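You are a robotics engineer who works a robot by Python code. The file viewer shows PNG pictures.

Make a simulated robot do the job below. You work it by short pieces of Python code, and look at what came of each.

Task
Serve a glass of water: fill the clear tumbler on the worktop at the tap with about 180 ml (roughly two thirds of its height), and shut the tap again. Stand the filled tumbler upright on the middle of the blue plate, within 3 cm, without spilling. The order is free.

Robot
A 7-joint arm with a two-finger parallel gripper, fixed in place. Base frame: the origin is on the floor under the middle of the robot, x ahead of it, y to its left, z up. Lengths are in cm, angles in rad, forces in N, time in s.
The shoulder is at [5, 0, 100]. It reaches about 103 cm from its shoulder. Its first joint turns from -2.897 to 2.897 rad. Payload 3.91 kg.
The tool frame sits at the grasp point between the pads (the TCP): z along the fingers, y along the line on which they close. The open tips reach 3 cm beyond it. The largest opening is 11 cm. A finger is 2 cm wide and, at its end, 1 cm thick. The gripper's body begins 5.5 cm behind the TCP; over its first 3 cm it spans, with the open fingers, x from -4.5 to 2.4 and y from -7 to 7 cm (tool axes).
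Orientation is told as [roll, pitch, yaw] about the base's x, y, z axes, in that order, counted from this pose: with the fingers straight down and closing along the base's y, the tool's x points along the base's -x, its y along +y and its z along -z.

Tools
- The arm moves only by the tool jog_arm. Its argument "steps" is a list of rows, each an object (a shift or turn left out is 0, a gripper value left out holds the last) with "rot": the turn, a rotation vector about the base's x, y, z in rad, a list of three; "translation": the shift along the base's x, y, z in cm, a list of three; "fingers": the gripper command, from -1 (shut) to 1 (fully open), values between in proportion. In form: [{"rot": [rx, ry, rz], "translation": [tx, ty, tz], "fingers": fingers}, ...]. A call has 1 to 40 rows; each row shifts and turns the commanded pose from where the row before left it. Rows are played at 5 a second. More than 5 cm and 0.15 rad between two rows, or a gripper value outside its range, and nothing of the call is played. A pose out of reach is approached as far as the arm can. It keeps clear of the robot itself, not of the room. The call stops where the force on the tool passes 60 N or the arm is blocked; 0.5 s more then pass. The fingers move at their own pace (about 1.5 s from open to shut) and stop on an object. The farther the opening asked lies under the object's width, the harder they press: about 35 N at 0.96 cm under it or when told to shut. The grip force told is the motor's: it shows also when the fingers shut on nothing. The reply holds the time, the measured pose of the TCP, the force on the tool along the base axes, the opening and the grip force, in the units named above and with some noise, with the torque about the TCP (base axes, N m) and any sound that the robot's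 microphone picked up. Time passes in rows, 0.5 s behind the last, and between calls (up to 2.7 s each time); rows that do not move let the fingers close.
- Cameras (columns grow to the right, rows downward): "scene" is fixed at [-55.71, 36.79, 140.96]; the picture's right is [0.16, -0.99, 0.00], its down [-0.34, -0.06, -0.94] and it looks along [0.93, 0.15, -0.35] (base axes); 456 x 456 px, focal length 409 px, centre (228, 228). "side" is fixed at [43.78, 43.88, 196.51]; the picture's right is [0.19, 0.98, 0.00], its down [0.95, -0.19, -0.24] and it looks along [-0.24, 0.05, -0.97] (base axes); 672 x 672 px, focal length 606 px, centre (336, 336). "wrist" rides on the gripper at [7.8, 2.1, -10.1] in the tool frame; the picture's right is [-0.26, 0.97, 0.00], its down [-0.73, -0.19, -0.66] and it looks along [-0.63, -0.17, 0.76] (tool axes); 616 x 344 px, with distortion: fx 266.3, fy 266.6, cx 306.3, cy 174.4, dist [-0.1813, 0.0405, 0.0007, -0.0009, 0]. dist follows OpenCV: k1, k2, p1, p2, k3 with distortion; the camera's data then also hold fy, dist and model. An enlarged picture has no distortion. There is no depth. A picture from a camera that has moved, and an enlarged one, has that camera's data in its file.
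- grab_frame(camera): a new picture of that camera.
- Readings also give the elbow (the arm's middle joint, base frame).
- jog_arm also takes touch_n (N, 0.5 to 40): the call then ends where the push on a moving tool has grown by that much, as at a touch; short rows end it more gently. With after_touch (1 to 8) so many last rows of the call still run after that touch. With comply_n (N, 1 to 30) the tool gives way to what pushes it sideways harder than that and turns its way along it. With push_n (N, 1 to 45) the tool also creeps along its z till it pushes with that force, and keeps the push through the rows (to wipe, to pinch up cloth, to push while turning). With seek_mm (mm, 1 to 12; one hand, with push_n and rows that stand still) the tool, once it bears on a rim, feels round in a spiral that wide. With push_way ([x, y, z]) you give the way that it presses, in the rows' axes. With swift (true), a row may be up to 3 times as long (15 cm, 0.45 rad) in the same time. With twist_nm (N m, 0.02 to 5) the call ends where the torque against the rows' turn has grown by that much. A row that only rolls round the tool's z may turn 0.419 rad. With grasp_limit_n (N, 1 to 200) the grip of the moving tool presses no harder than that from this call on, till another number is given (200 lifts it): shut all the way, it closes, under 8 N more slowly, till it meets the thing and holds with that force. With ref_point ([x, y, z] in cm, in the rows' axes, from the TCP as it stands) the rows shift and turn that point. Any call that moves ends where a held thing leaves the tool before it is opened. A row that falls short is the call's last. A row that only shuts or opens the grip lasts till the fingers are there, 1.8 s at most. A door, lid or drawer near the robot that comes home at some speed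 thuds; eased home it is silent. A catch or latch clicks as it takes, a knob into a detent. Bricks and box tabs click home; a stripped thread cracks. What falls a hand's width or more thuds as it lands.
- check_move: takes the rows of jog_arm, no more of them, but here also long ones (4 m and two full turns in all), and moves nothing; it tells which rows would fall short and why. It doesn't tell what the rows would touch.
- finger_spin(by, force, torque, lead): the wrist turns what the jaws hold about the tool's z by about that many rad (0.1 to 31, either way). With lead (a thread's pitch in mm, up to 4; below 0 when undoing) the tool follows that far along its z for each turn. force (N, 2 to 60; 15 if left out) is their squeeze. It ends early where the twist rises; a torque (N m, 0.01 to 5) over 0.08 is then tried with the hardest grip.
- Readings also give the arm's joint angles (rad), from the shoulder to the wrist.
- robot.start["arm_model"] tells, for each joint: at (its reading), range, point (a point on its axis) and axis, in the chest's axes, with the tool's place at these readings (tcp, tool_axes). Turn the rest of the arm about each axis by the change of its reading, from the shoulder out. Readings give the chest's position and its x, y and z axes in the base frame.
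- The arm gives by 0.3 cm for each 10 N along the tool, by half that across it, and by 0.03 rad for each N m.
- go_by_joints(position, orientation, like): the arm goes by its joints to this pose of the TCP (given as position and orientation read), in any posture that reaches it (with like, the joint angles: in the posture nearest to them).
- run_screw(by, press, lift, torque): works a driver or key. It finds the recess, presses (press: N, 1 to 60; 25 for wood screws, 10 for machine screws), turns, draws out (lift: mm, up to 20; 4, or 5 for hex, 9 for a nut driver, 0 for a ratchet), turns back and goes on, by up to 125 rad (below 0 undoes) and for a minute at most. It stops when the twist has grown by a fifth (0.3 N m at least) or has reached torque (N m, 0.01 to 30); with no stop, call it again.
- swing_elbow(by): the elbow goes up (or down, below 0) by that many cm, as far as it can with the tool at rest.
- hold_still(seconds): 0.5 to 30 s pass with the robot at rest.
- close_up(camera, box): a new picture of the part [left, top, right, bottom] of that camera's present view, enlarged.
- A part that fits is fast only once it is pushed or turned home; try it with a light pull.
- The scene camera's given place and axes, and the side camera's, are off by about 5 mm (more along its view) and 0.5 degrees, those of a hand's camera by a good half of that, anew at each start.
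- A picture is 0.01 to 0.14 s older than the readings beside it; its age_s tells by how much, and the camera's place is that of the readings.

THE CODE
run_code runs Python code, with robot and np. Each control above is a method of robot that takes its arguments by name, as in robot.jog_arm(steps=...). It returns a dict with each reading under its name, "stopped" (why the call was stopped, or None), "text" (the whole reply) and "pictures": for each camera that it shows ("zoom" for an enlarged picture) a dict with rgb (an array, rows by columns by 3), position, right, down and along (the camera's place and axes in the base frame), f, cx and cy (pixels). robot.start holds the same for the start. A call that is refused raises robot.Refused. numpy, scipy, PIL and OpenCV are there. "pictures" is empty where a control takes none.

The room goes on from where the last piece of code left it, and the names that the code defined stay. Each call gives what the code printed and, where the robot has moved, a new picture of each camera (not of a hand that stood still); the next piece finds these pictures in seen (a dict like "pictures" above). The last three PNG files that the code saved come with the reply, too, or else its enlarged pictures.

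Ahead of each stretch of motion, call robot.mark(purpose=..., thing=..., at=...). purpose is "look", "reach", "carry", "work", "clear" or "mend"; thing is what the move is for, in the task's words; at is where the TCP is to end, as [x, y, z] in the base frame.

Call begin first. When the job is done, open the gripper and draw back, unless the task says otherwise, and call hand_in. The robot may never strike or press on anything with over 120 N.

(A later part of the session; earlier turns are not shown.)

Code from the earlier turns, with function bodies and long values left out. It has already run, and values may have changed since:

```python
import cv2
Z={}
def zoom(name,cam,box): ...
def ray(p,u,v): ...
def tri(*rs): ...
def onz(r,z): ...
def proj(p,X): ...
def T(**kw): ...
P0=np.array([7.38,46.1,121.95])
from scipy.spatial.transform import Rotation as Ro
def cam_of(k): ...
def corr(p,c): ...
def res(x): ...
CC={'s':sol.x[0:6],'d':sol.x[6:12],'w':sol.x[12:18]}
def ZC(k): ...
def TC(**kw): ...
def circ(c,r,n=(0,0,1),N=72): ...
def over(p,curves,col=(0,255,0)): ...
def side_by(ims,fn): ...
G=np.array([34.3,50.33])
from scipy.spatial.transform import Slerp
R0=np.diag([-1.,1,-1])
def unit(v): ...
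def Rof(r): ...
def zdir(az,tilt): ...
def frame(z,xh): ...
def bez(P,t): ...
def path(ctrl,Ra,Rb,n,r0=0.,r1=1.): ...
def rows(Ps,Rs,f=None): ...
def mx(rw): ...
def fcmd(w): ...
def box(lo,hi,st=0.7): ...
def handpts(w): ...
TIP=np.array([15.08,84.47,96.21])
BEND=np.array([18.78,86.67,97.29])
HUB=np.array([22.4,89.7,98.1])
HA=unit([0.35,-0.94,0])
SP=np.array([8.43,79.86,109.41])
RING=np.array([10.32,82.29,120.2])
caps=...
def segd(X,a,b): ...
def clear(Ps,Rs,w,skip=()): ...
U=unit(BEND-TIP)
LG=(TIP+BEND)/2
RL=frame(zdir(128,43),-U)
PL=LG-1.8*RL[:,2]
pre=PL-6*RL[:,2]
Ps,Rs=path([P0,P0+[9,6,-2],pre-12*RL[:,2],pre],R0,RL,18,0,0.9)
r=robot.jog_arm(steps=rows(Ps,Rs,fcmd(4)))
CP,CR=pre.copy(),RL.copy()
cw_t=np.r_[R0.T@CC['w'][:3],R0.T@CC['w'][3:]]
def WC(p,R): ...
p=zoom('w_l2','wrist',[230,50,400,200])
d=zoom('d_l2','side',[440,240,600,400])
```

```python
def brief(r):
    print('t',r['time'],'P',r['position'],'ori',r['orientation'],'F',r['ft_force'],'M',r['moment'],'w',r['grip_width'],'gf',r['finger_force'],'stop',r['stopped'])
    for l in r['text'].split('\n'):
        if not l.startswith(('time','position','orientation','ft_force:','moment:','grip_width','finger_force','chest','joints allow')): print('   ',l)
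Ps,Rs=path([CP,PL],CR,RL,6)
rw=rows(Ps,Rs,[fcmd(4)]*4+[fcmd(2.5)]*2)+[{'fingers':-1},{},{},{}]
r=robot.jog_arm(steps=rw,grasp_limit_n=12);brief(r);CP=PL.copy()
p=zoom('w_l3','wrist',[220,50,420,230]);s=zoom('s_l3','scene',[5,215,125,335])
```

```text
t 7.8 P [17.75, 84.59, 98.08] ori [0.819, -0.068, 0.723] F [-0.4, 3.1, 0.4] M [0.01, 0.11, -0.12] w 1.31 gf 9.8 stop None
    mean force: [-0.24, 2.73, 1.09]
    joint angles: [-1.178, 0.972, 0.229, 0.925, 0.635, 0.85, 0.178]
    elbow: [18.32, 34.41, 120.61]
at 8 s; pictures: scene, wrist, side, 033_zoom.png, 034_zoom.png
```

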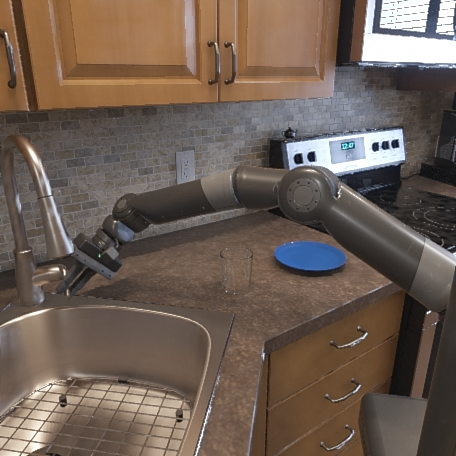

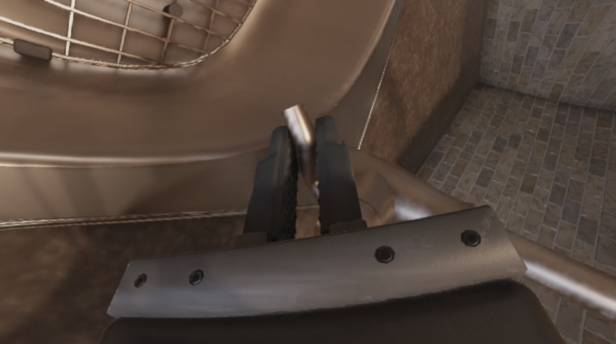

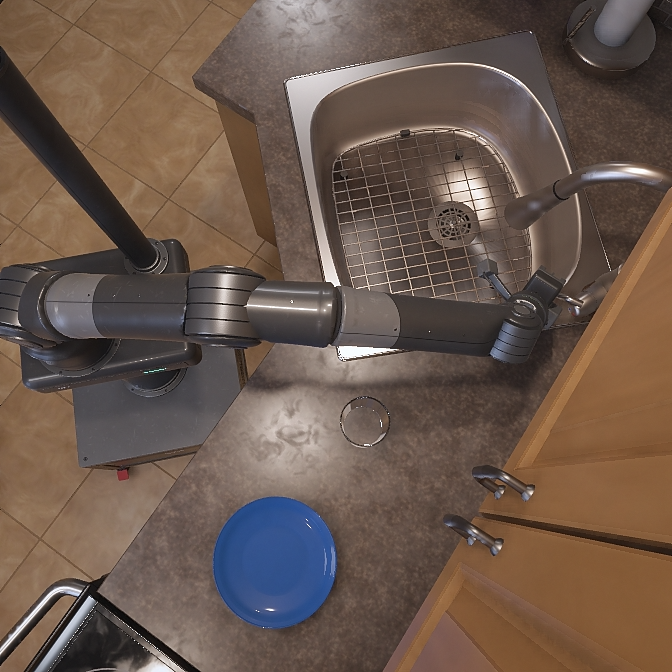

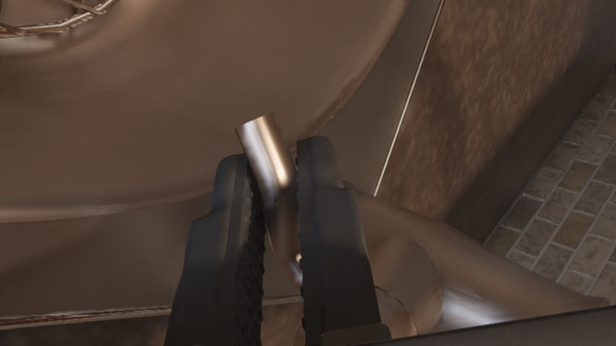

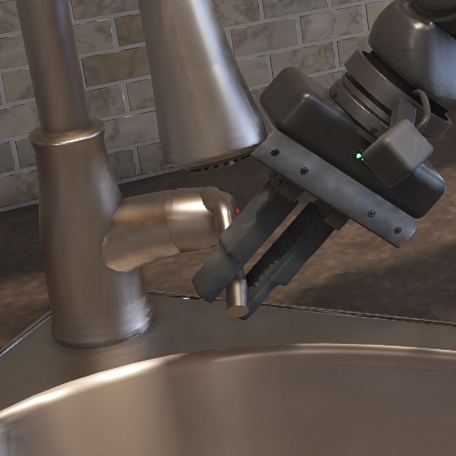

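```python
def arc(P,R,c,ax,ang,n):
    Q=[Ro.from_rotvec(np.array(ax)*a).as_matrix() for a in np.linspace(0,ang,n+1)]
    return np.array([c+q@(P-c) for q in Q]),np.array([q@R for q in Q])
Ps,Rs=arc(CP,CR,HUB,-HA,0.08,5)
robot.mark(purpose='work',thing='tap lever',at=[float(v) for v in Ps[-1]])
r=robot.jog_arm(steps=rows(Ps,Rs)+[{},{},{}],touch_n=7);brief(r);print(Ps[-1])
if r['stopped'] is None: CP,CR=Ps[-1],Rs[-1]
p=zoom('w_l4','wrist',[220,50,420,230]);s=zoom('s_l4','scene',[5,215,125,335])
```

```text
t 9.4 P [17.86, 84.61, 98.05] ori [0.837, -0.013, 0.724] F [2.9, -1.4, -3.4] M [-0.12, 0.04, -0.27] w 1.24 gf 13.4 stop stopped in row 5: the force on the tool changed by as much as was asked; the commanded pose now lies on the row's line, as far along as the tool got
    joint angles: [-1.168, 0.993, 0.239, 0.892, 0.648, 0.897, 0.208]
    elbow: [18.86, 34.64, 119.61]
    stopped in row 5: the force on the tool changed by as much as was asked; the commanded pose now lies on the row's line, as far along as the tool got
[17.75 84.54 98.47]
at 9 s; pictures: scene, wrist, side, 037_zoom.png, 038_zoom.png
```

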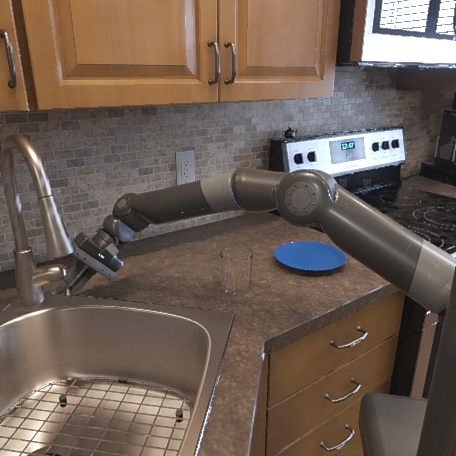

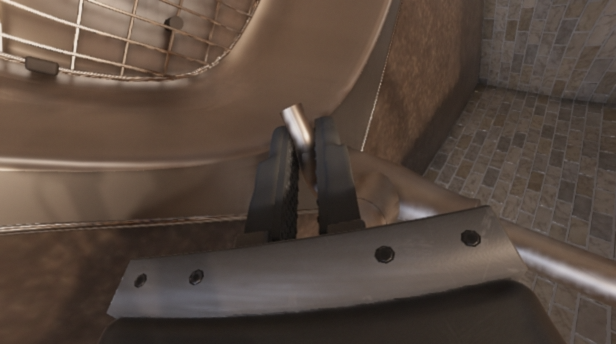

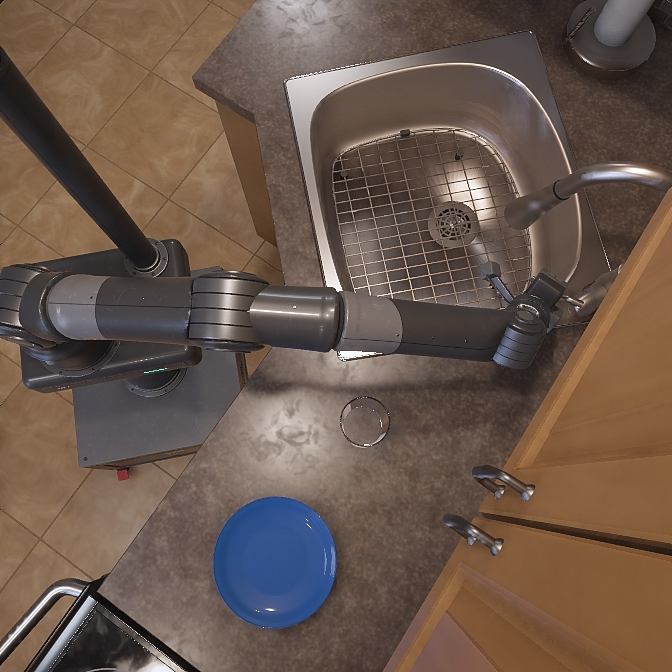

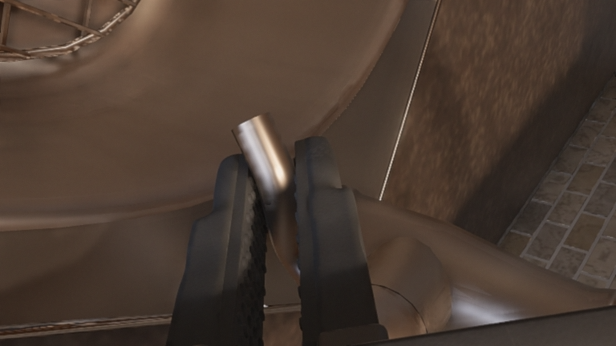

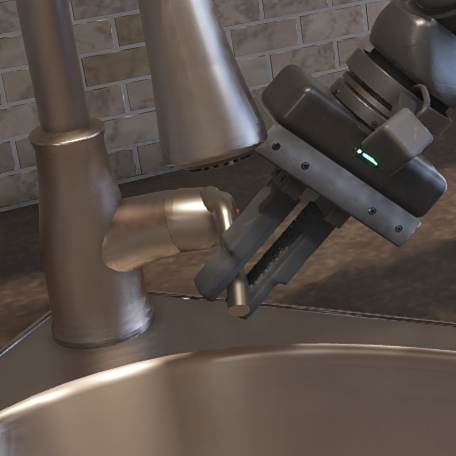

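```python
CP,CR=Ps[4],Rs[4]
r=robot.hold_still(seconds=1);brief(r)
s=zoom('s_lev2','scene',[5,235,85,315]);d=zoom('d_lev2','side',[520,230,632,342])
def ana(a,b):
    a=cv2.cvtColor(a['rgb'],cv2.COLOR_RGB2GRAY);b=cv2.cvtColor(b['rgb'],cv2.COLOR_RGB2GRAY);return np.stack([a,b,b],2)
side_by([ana(Z['s_lev'],s),ana(Z['d_lev'],d)],'o1.png')
```

```text
t 10.4 P [17.86, 84.61, 98.05] ori [0.837, -0.013, 0.724] F [3.1, 0.2, -2.6] M [-0.08, 0.07, -0.24] w 1.22 gf 13.2 stop None
    mean force: [2.63, -0.28, -3.2]
    joint angles: [-1.168, 0.993, 0.239, 0.892, 0.648, 0.899, 0.206]
    elbow: [18.86, 34.64, 119.61]
at 10 s; pictures: scene, wrist, side, o1.png
```

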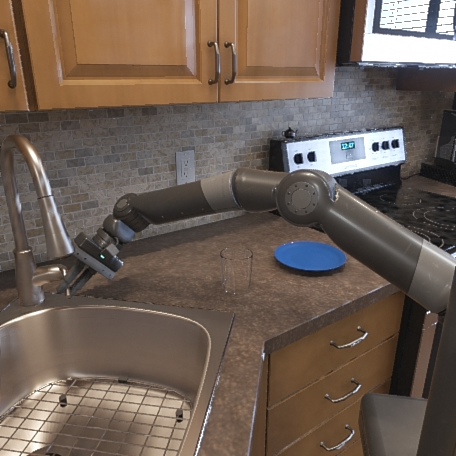

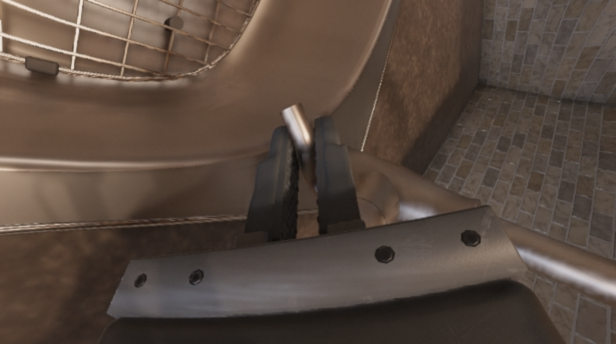

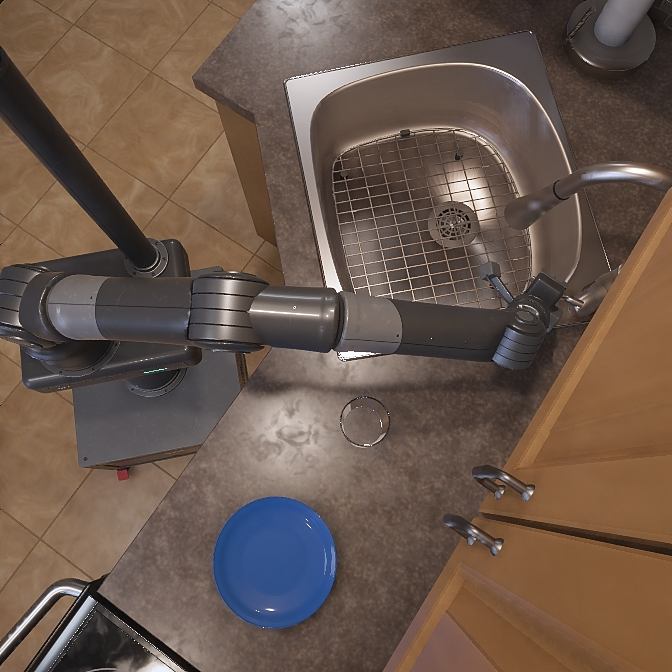

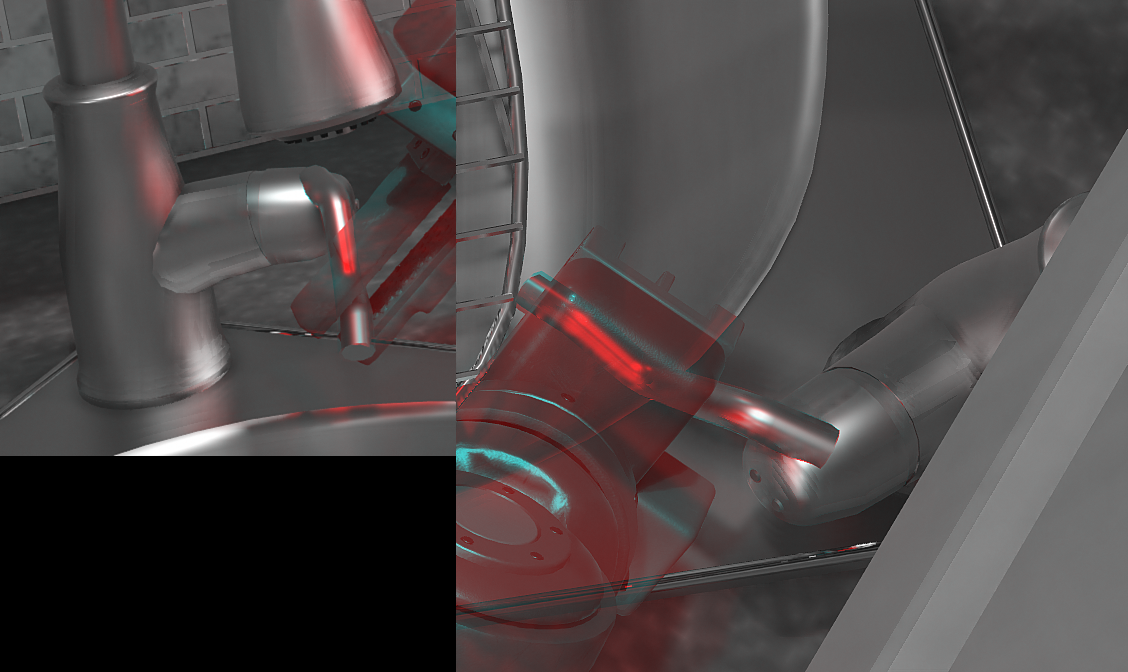

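```python
def cr(p,b,s): return cv2.resize(p['rgb'][b[1]:b[3],b[0]:b[2]],None,fx=s,fy=s,interpolation=cv2.INTER_CUBIC)
b=(230,150,390,380);side_by([cr(Z['s_lev'],b,3),cr(Z['s_lev2'],b,3),cr({'rgb':ana(Z['s_lev'],Z['s_lev2'])},b,3)],'o1.png')
b=(270,340,490,540);side_by([cr(Z['d_lev'],b,2.5),cr(Z['d_lev2'],b,2.5),cr({'rgb':ana(Z['d_lev'],Z['d_lev2'])},b,2.5)],'o2.png')
```

```text
at 10 s; pictures: o1.png, o2.png
```

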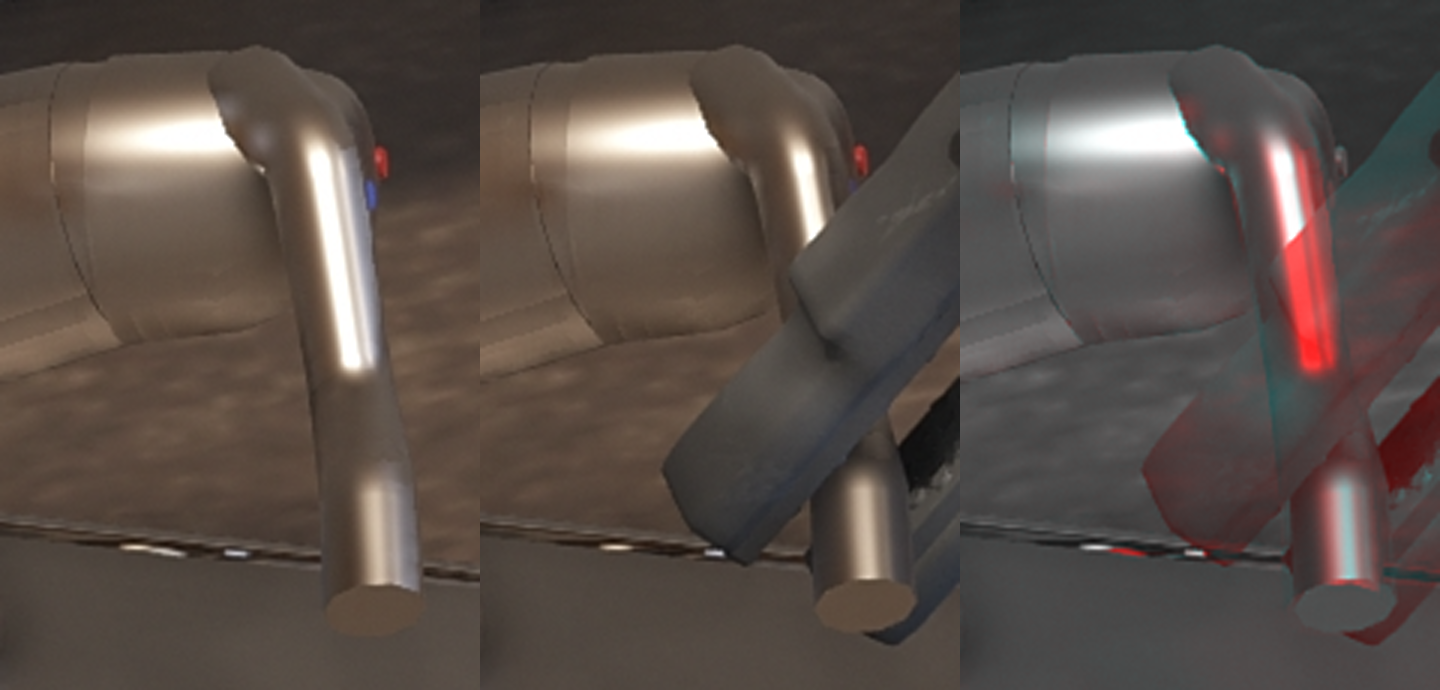

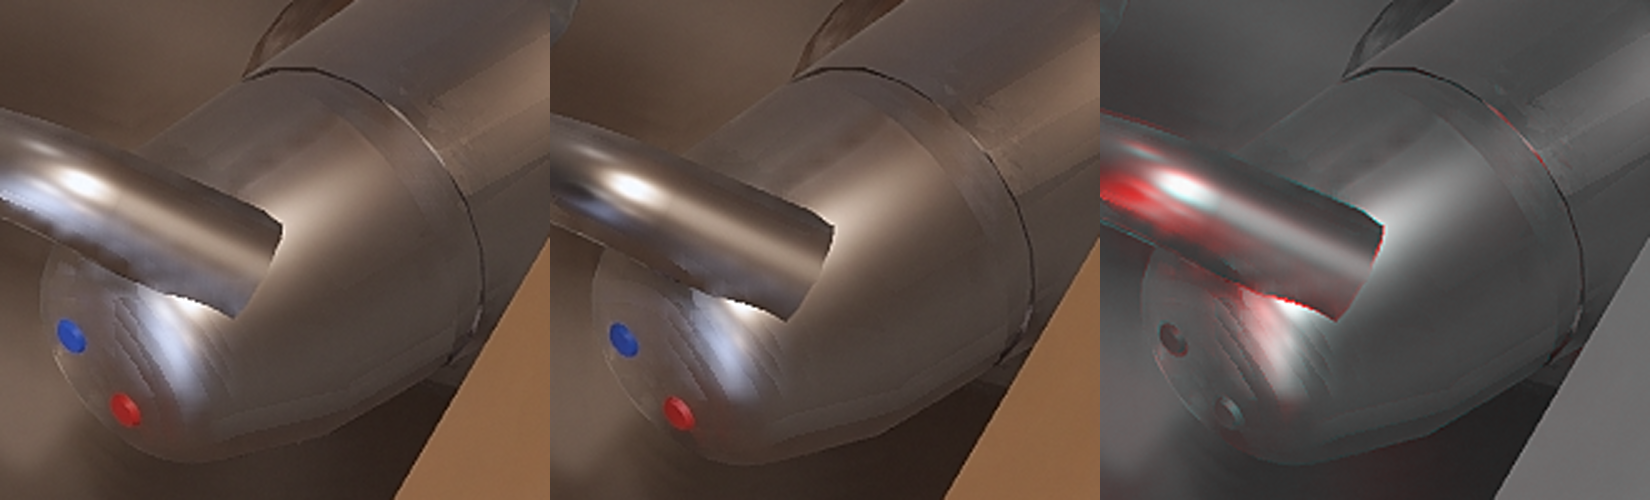

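```python
PIV=np.array([21.7,91.9,98.05])
def lever_pose(a):
    p,q=arc(PL,RL,PIV,[0,0,1],a,1);return p[-1],q[-1]
def lin(Pa,Ra,Pb,Rb,n):
    u=np.linspace(0,1,n+1);return Pa+(Pb-Pa)*u[:,None],Slerp([0,1],Ro.from_matrix([Ra,Rb]))(u).as_matrix()
Pb,Rb=lever_pose(0.08)
Ps,Rs=lin(CP,CR,Pb,Rb,5)
robot.mark(purpose='work',thing='tap lever',at=[float(v) for v in Pb])
r=robot.jog_arm(steps=rows(Ps,Rs)+[{},{},{}],touch_n=12);brief(r);print(Pb)
if r['stopped'] is None: CP,CR=Pb,Rb
s=zoom('s_lev3','scene',[5,235,85,315]);d=zoom('d_lev3','side',[520,230,632,342])
side_by([ana(Z['s_lev'],s),ana(Z['d_lev'],d),zoom('s_st','scene',[0,230,226,456])['rgb']],'o1.png')
```

```text
t 12.2 P [18.25, 84.29, 98.03] ori [0.823, -0.061, 0.805] F [0.7, 2.3, 5.9] M [-0.03, 0.29, -0.13] w 1.32 gf 12.8 stop None
    mean force: [0.6, 3.28, 5.6]
    joint angles: [-1.157, 1.009, 0.251, 0.859, 0.621, 0.942, 0.129]
    elbow: [19.12, 34.68, 119.3]
[18.34 84.24 97.98]
at 12 s; pictures: scene, wrist, side, o1.png
```

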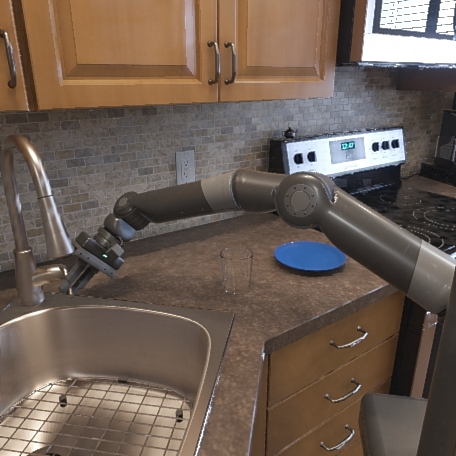

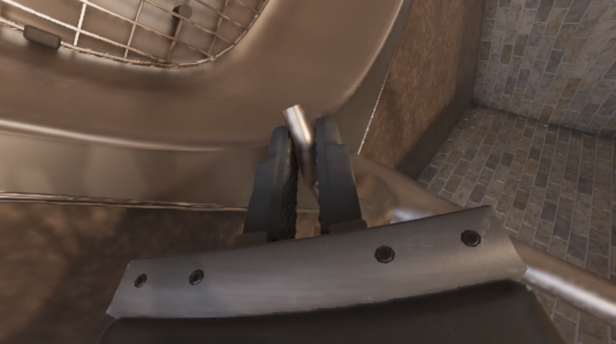

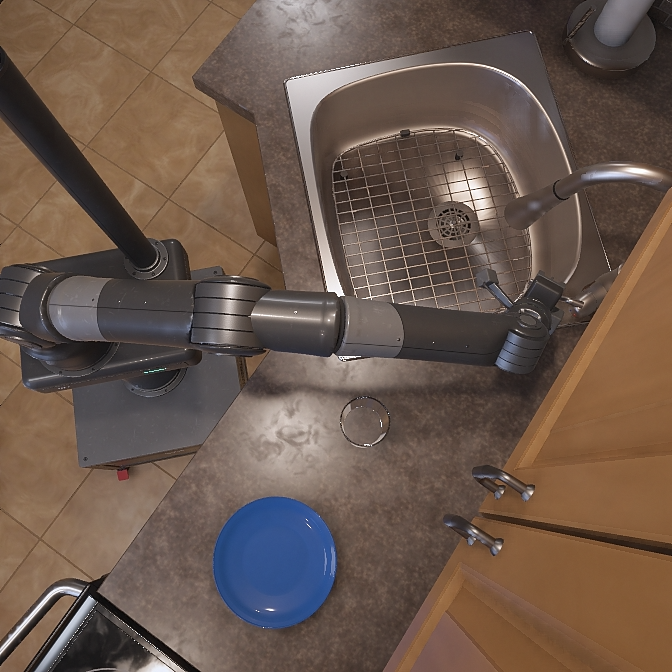

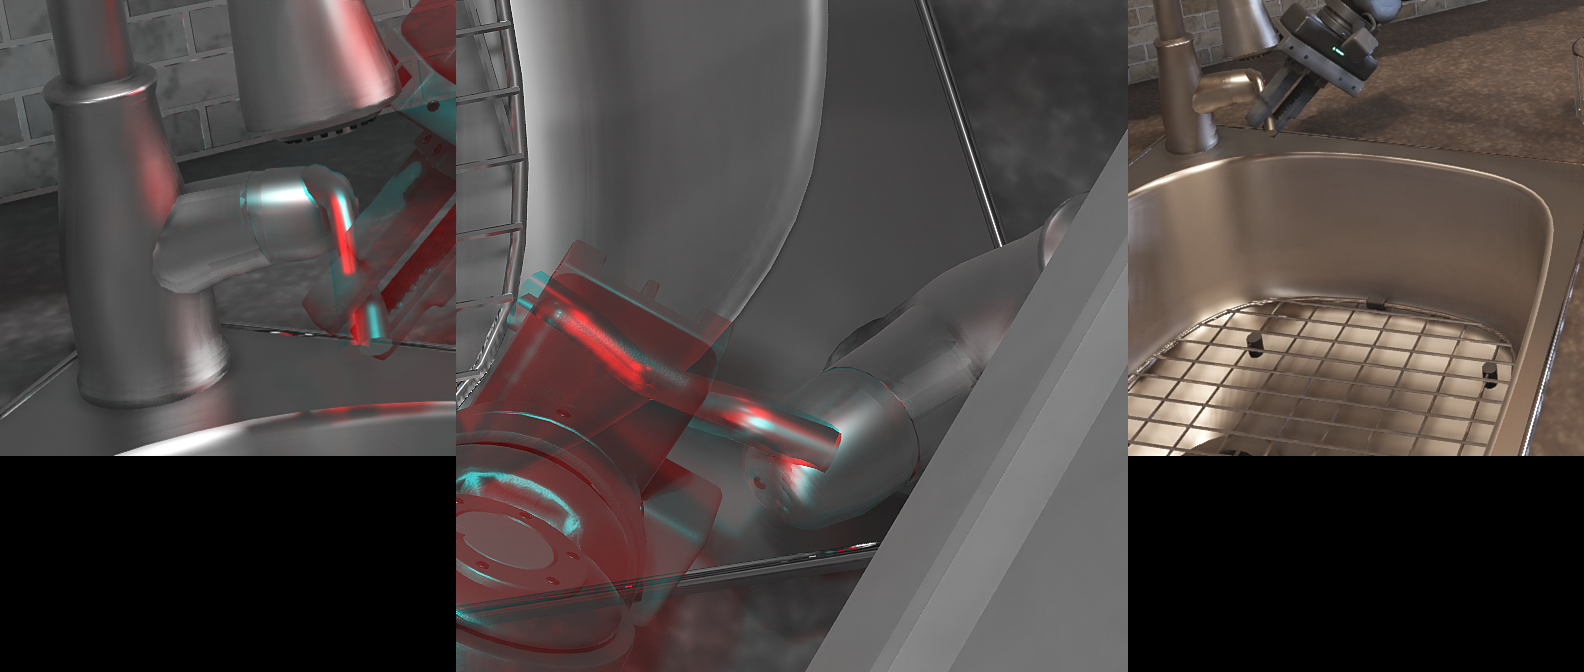

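```python
Pb,Rb=lever_pose(0.14);Pb=Pb+[0.02,0.03,0.13]
Ps,Rs=lin(CP,CR,Pb,Rb,4)
robot.mark(purpose='work',thing='tap lever',at=[float(v) for v in Pb])
r=robot.jog_arm(steps=rows(Ps,Rs)+[{},{}],touch_n=14);brief(r);print(Pb)
if r['stopped'] is None: CP,CR=Pb,Rb
s=zoom('s_lev4','scene',[5,235,85,315]);d=zoom('d_lev4','side',[520,230,632,342])
side_by([s['rgb'],d['rgb'],zoom('s_st','scene',[0,230,226,456])['rgb']],'o1.png')
```

```text
t 13.6 P [18.84, 84.14, 98.09] ori [0.825, -0.065, 0.863] F [-0.7, 1.8, 4.1] M [-0.06, 0.25, -0.13] w 1.32 gf 12.1 stop None
    mean force: [-0.98, 1.73, 4.54]
    joint angles: [-1.148, 1.035, 0.262, 0.808, 0.609, 1.007, 0.096]
    elbow: [19.93, 35.05, 118.11]
[18.83 84.08 98.11]
at 14 s; pictures: scene, wrist, side, o1.png
```

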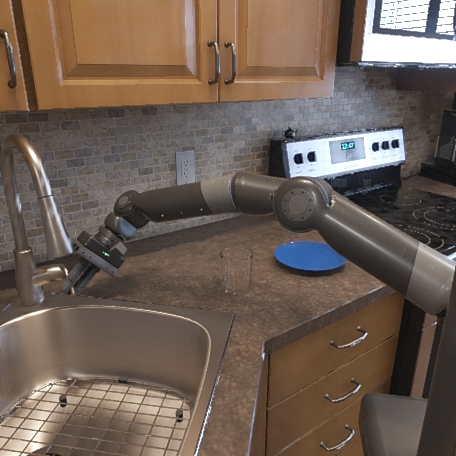

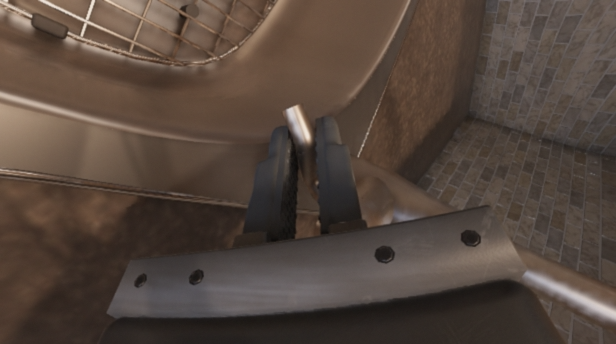

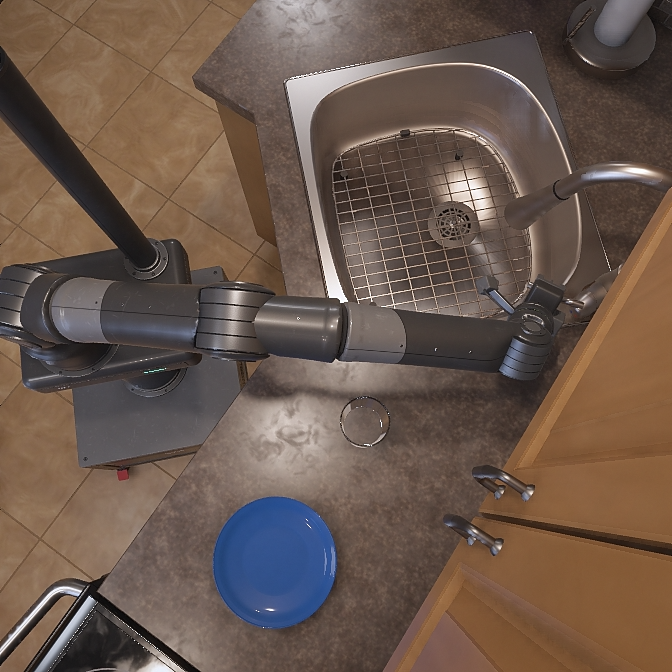

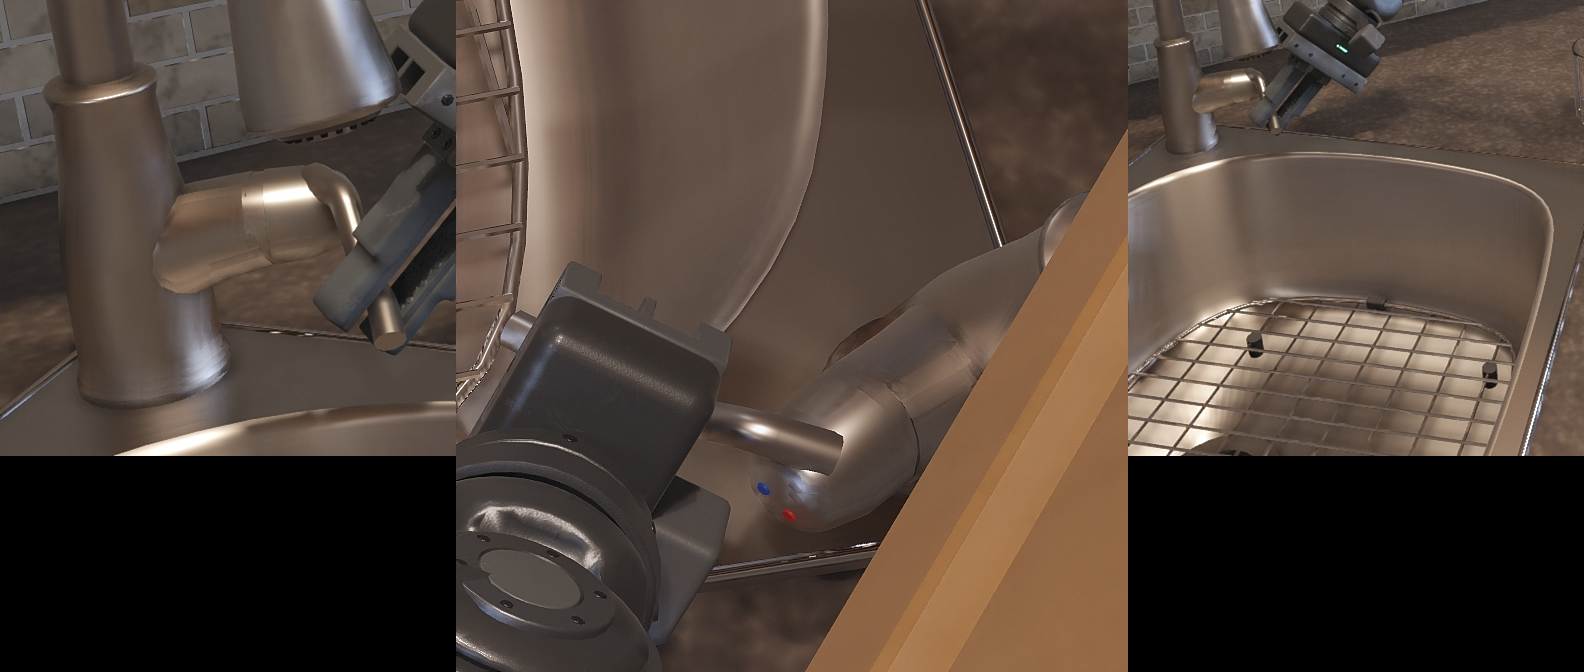

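```python
print(TC(s_lev4=(390,341),d_lev4=(54,327)))
def lever_to(a,n=4,off=(0.02,0.05,0.17)):
    global CP,CR
    Pb,Rb=lever_pose(a);Pb=Pb+off
    Ps,Rs=lin(CP,CR,Pb,Rb,n)
    robot.mark(purpose='work',thing='tap lever',at=[float(v) for v in Pb])
    r=robot.jog_arm(steps=rows(Ps,Rs)+[{},{}],touch_n=12);brief(r);print(Pb)
    if r['stopped'] is None: CP,CR=Pb,Rb
    return r
r=lever_to(0.20)
s=zoom('s_lev5','scene',[5,235,85,315]);d=zoom('d_lev5','side',[440,170,632,362])
side_by([s['rgb'],d['rgb'],zoom('s_st','scene',[0,230,226,456])['rgb']],'o1.png')
```

```text
(array([16.16, 83.62, 96.12]), [0.01, 0.01])
t 14.9 P [19.21, 83.9, 98.18] ori [0.82, -0.068, 0.923] F [-0.8, -0.4, 4.6] M [-0.12, 0.26, -0.1] w 1.32 gf 13.0 stop None
    mean force: [-1.19, 0.29, 4.83]
    joint angles: [-1.145, 1.07, 0.269, 0.738, 0.593, 1.084, 0.07]
    elbow: [20.2, 35.83, 116.81]
[19.3  83.94 98.15]
at 15 s; pictures: scene, wrist, side, o1.png
```

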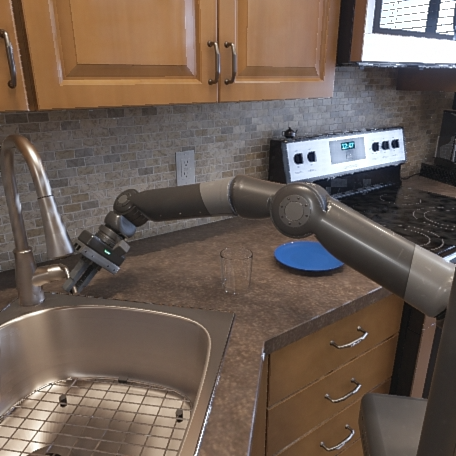

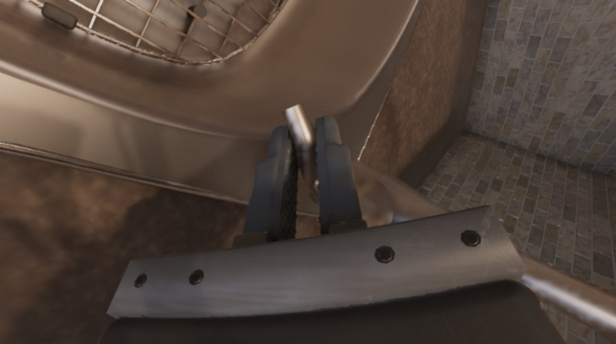

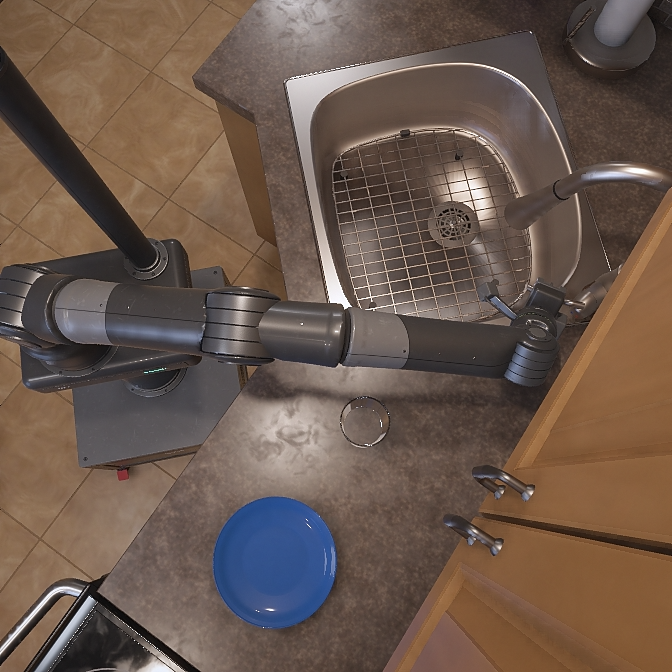

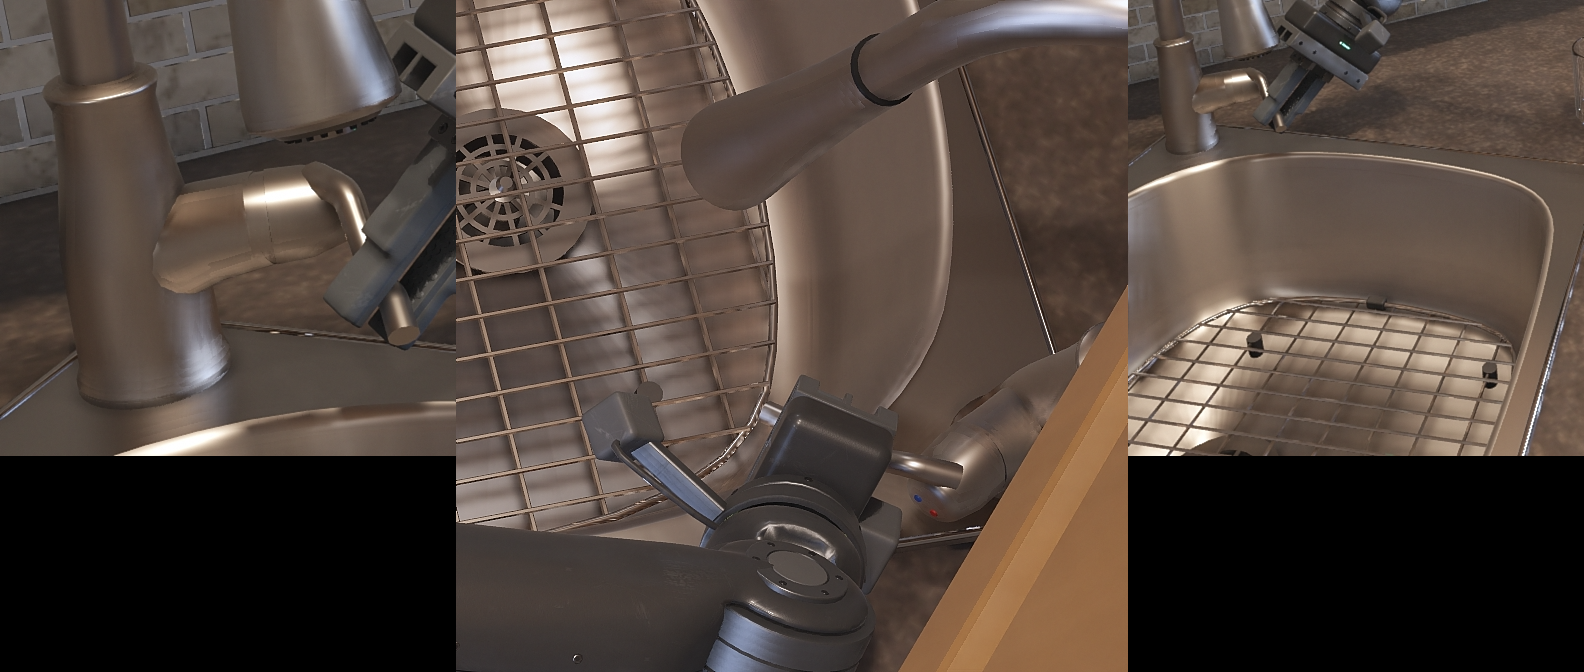

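```python
s=zoom('s_sink2','scene',[0,250,206,456])
def dif(a,b,g=5): return np.clip(128+g*(cv2.GaussianBlur(b['rgb'].astype(float)-a['rgb'].astype(float),(0,0),0.8)),0,255).astype(np.uint8)
d=zoom('d_sink2','side',[320,90,570,340])
side_by([dif(Z['s_sink'],s),dif(Z['s_lev'],Z['s_lev5']),dif(Z['d_sink'],d)],'o1.png')
print(TC(s_lev5=(405,335),d_lev5=(306,410)))
```

```text
(array([16.59, 83.21, 96.17]), [0.02, 0.02])
at 15 s; pictures: o1.png
```

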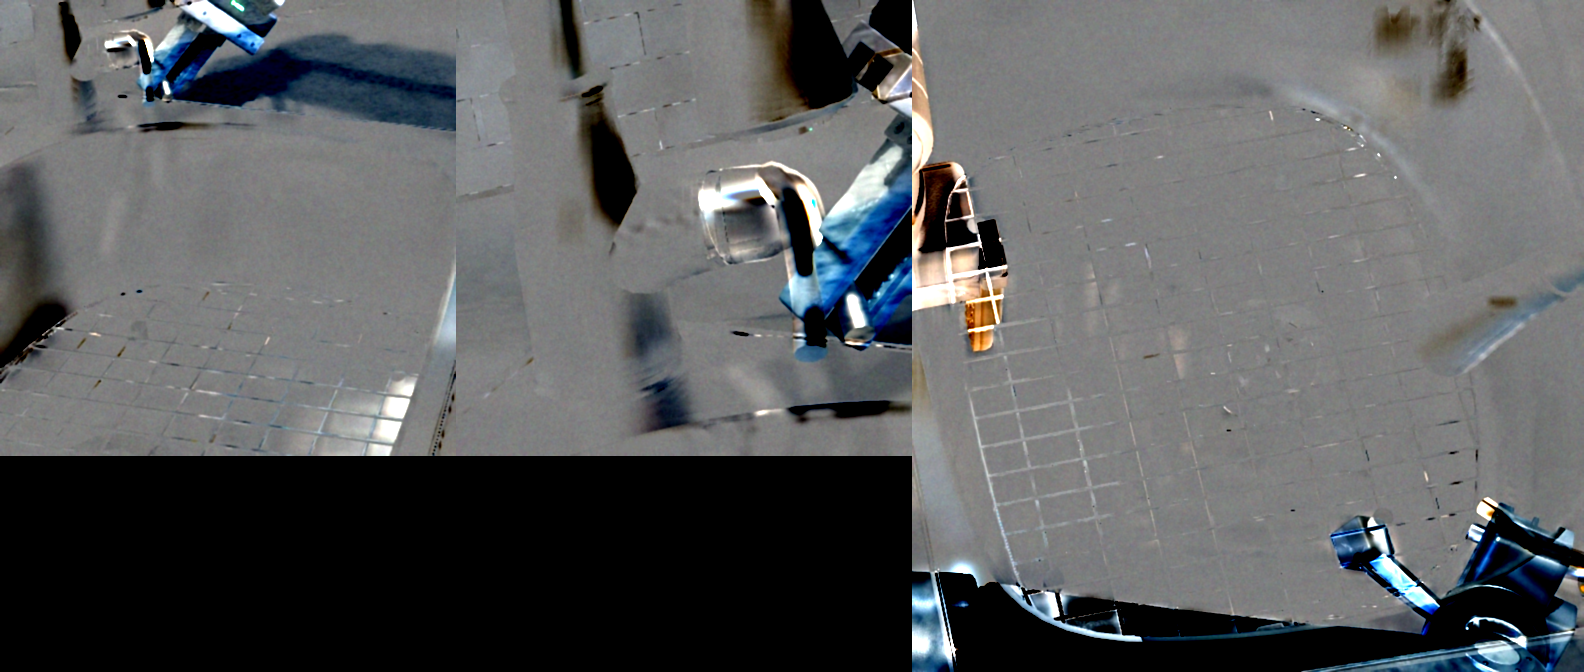

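```python
r=lever_to(0.28,off=(0.0,0.03,0.22))
s=zoom('s_lev6','scene',[5,235,85,315]);d=zoom('d_lev6','side',[440,170,632,362])
side_by([s['rgb'],d['rgb'],zoom('s_st','scene',[0,230,226,456])['rgb']],'o1.png')
```

```text
t 16.4 P [19.71, 83.8, 98.11] ori [0.82, -0.065, 1.005] F [-1.1, 0.9, 5.9] M [-0.11, 0.24, -0.09] w 1.32 gf 12.5 stop None
    mean force: [-0.74, 0.61, 4.76]
    joint angles: [-1.145, 1.133, 0.276, 0.613, 0.574, 1.204, 0.044]
    elbow: [20.26, 36.73, 114.32]
[19.93 83.76 98.2 ]
at 16 s; pictures: scene, wrist, side, o1.png
```

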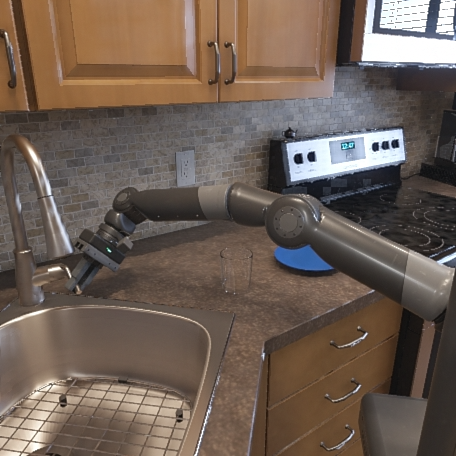

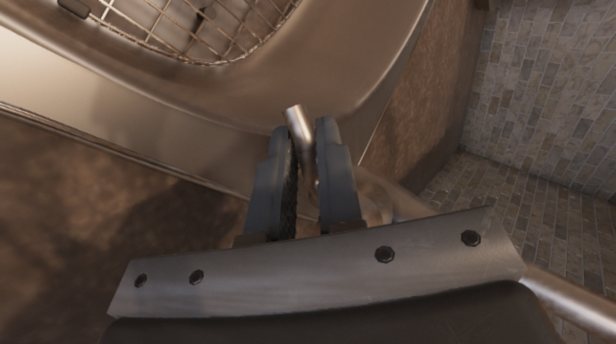

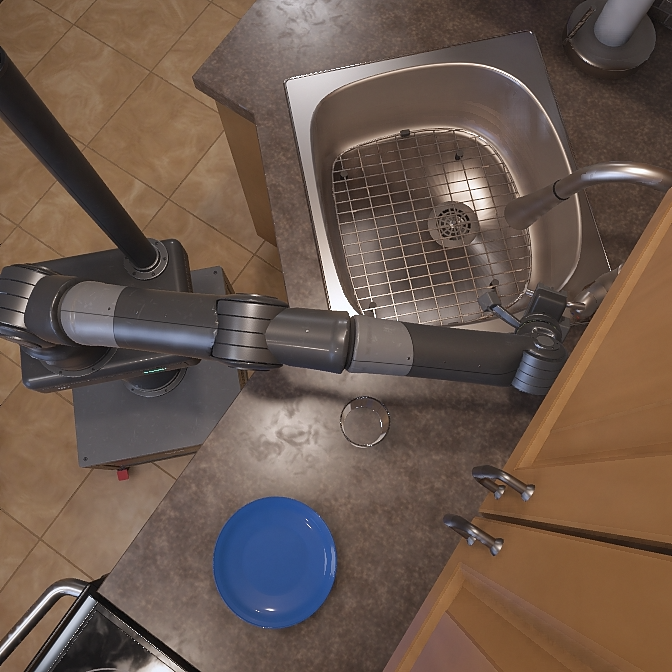

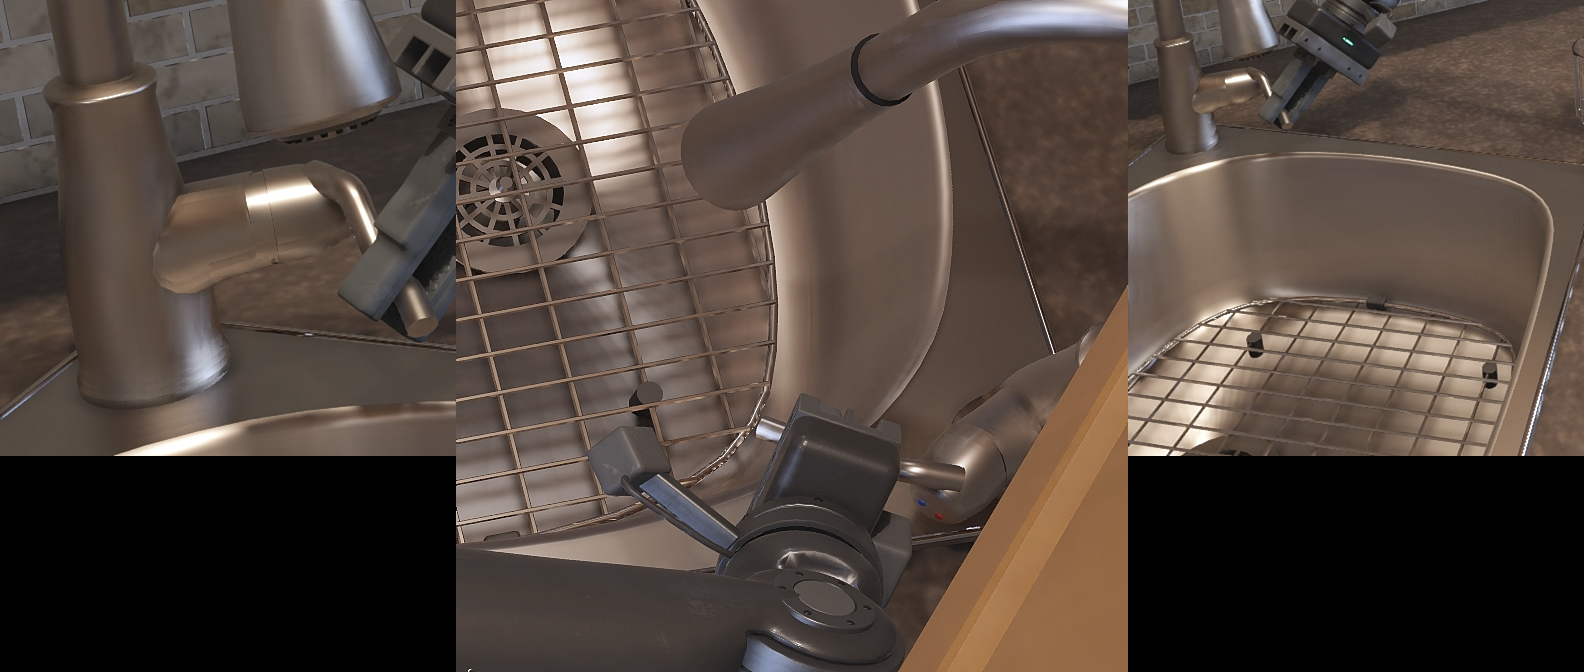

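```python
print(TC(s_lev6=(423,326),d_lev6=(302,428)))
Ps,Rs=arc(CP,CR,PIV,-HA,0.04,6)
Ps=Ps+np.linspace(0,1,7)[:,None]*np.array([0,0,0.55])
robot.mark(purpose='work',thing='tap lever',at=[float(v) for v in Ps[-1]])
r=robot.jog_arm(steps=rows(Ps,Rs)+[{},{}],touch_n=15);brief(r);print(Ps[-1])
if r['stopped'] is None: CP,CR=Ps[-1],Rs[-1]
s=zoom('s_lev7','scene',[5,235,85,315]);d=zoom('d_lev7','side',[440,170,632,362])
side_by([s['rgb'],ana(Z['s_lev6'],s),d['rgb'],zoom('s_st','scene',[0,230,226,456])['rgb']],'o1.png')
```

```text
(array([17.42, 82.85, 96.11]), [0.09, 0.09])
t 18.1 P [19.84, 83.76, 98.29] ori [0.835, -0.033, 1.005] F [1.2, -3.0, -11.9] M [-0.26, 0.1, -0.11] w 1.28 gf 11.5 stop None
    mean force: [1.18, -2.13, -11.52]
    joint angles: [-1.143, 1.155, 0.281, 0.567, 0.579, 1.246, 0.073]
    elbow: [20.63, 36.71, 113.49]
[19.94 83.76 98.93]
at 18 s; pictures: scene, wrist, side
```

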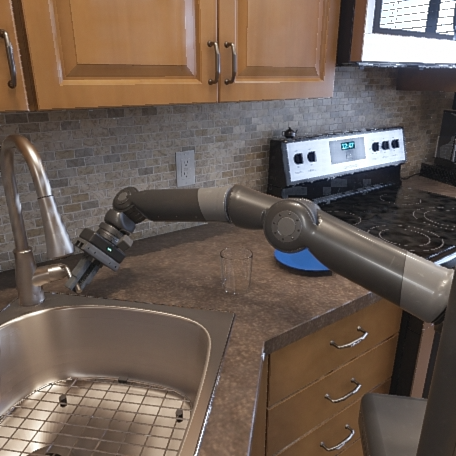

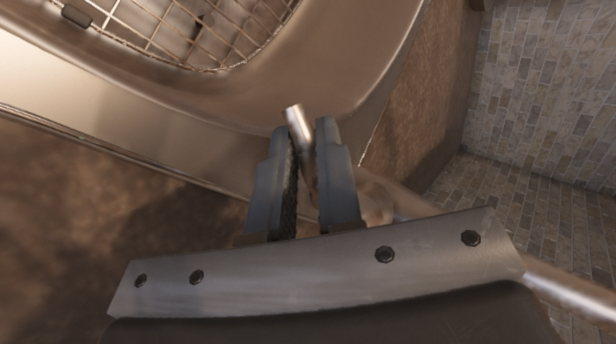

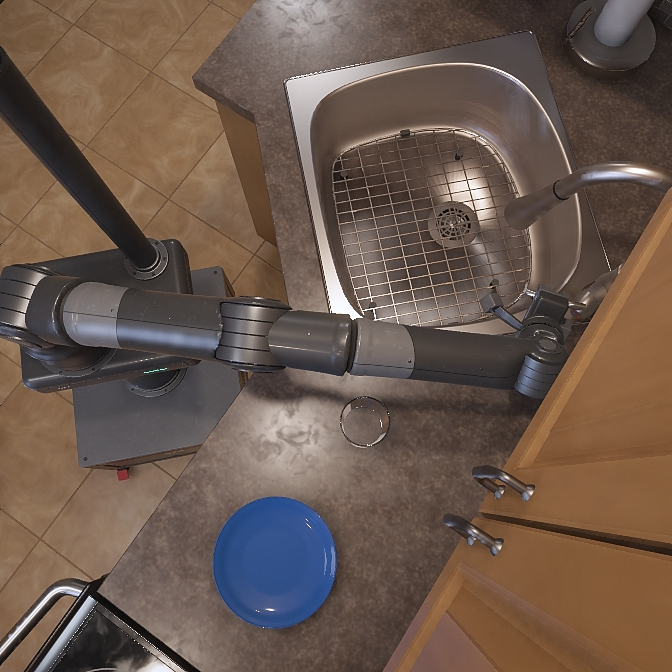

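```python
print(r['text'])
side_by([Z['s_lev7']['rgb'],ana(Z['s_lev6'],Z['s_lev7']),dif(Z['s_sink'],zoom('s_sink2','scene',[0,250,206,456]))],'o3.png')
```

```text
time: 18.1
position: [19.84, 83.76, 98.29]
orientation: [0.835, -0.033, 1.005]
ft_force: [1.2, -3.0, -11.9]
mean force: [1.18, -2.13, -11.52]
moment: [-0.26, 0.1, -0.11]
grip_width: 1.28
finger_force: 11.5
joint angles: [-1.143, 1.155, 0.281, 0.567, 0.579, 1.246, 0.073]
elbow: [20.63, 36.71, 113.49]
joints allow a turn about the tool's z of: [2.967, -3.142]
chest position: [-0.04, 0.07, 100.09]
chest axes: [[1.0, 0.0002, -0.0002], [-0.0002, 1.0, -0.0004], [0.0002, 0.0004, 1.0]]
at 18 s; pictures: o3.png
```

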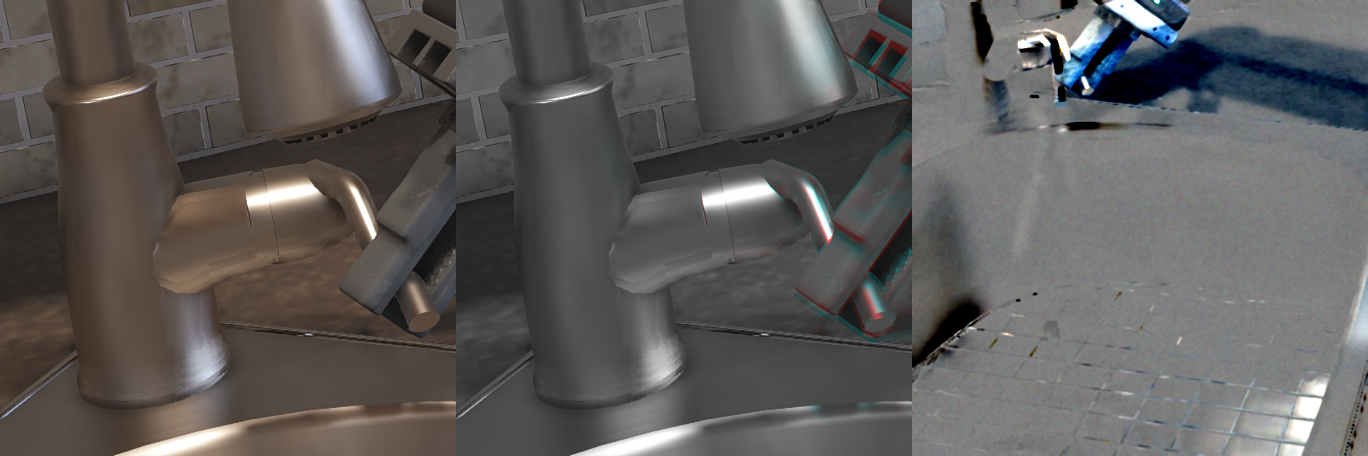

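```python
def Rz(a): return Ro.from_rotvec([0,0,a]).as_matrix()
def lever_pose2(a,az):
    R=frame(zdir(az,43),-Rz(a)@U);return PIV+Rz(a)@(LG-PIV)-1.8*R[:,2],R
def lever_to2(a,az,n=4,off=(0.0,0.03,0.3),tn=12):
    global CP,CR
    Pb,Rb=lever_pose2(a,az);Pb=Pb+off
    Ps,Rs=lin(CP,CR,Pb,Rb,n)
    robot.mark(purpose='work',thing='tap lever',at=[float(v) for v in Pb])
    r=robot.jog_arm(steps=rows(Ps,Rs)+[{},{}],touch_n=tn);brief(r);print(Pb)
    if r['stopped'] is None: CP,CR=Pb,Rb
    return r
r=lever_to2(0.36,144,n=5,tn=20)
s=zoom('s_lev8','scene',[15,235,95,315]);d=zoom('d_lev8','side',[440,170,632,362])
side_by([s['rgb'],d['rgb'],zoom('s_st','scene',[0,230,226,456])['rgb']],'o1.png')
```

```text
t 19.8 P [20.45, 83.48, 98.18] ori [0.822, -0.108, 1.045] F [-1.6, -0.1, 2.9] M [-0.13, 0.2, -0.07] w 1.34 gf 12.5 stop None
    mean force: [-1.91, -0.07, 2.13]
    joint angles: [-1.131, 1.133, 0.286, 0.611, 0.567, 1.211, -0.019]
    elbow: [20.79, 36.23, 114.65]
[20.53 83.55 98.28]
at 20 s; pictures: scene, wrist, side, o1.png
```

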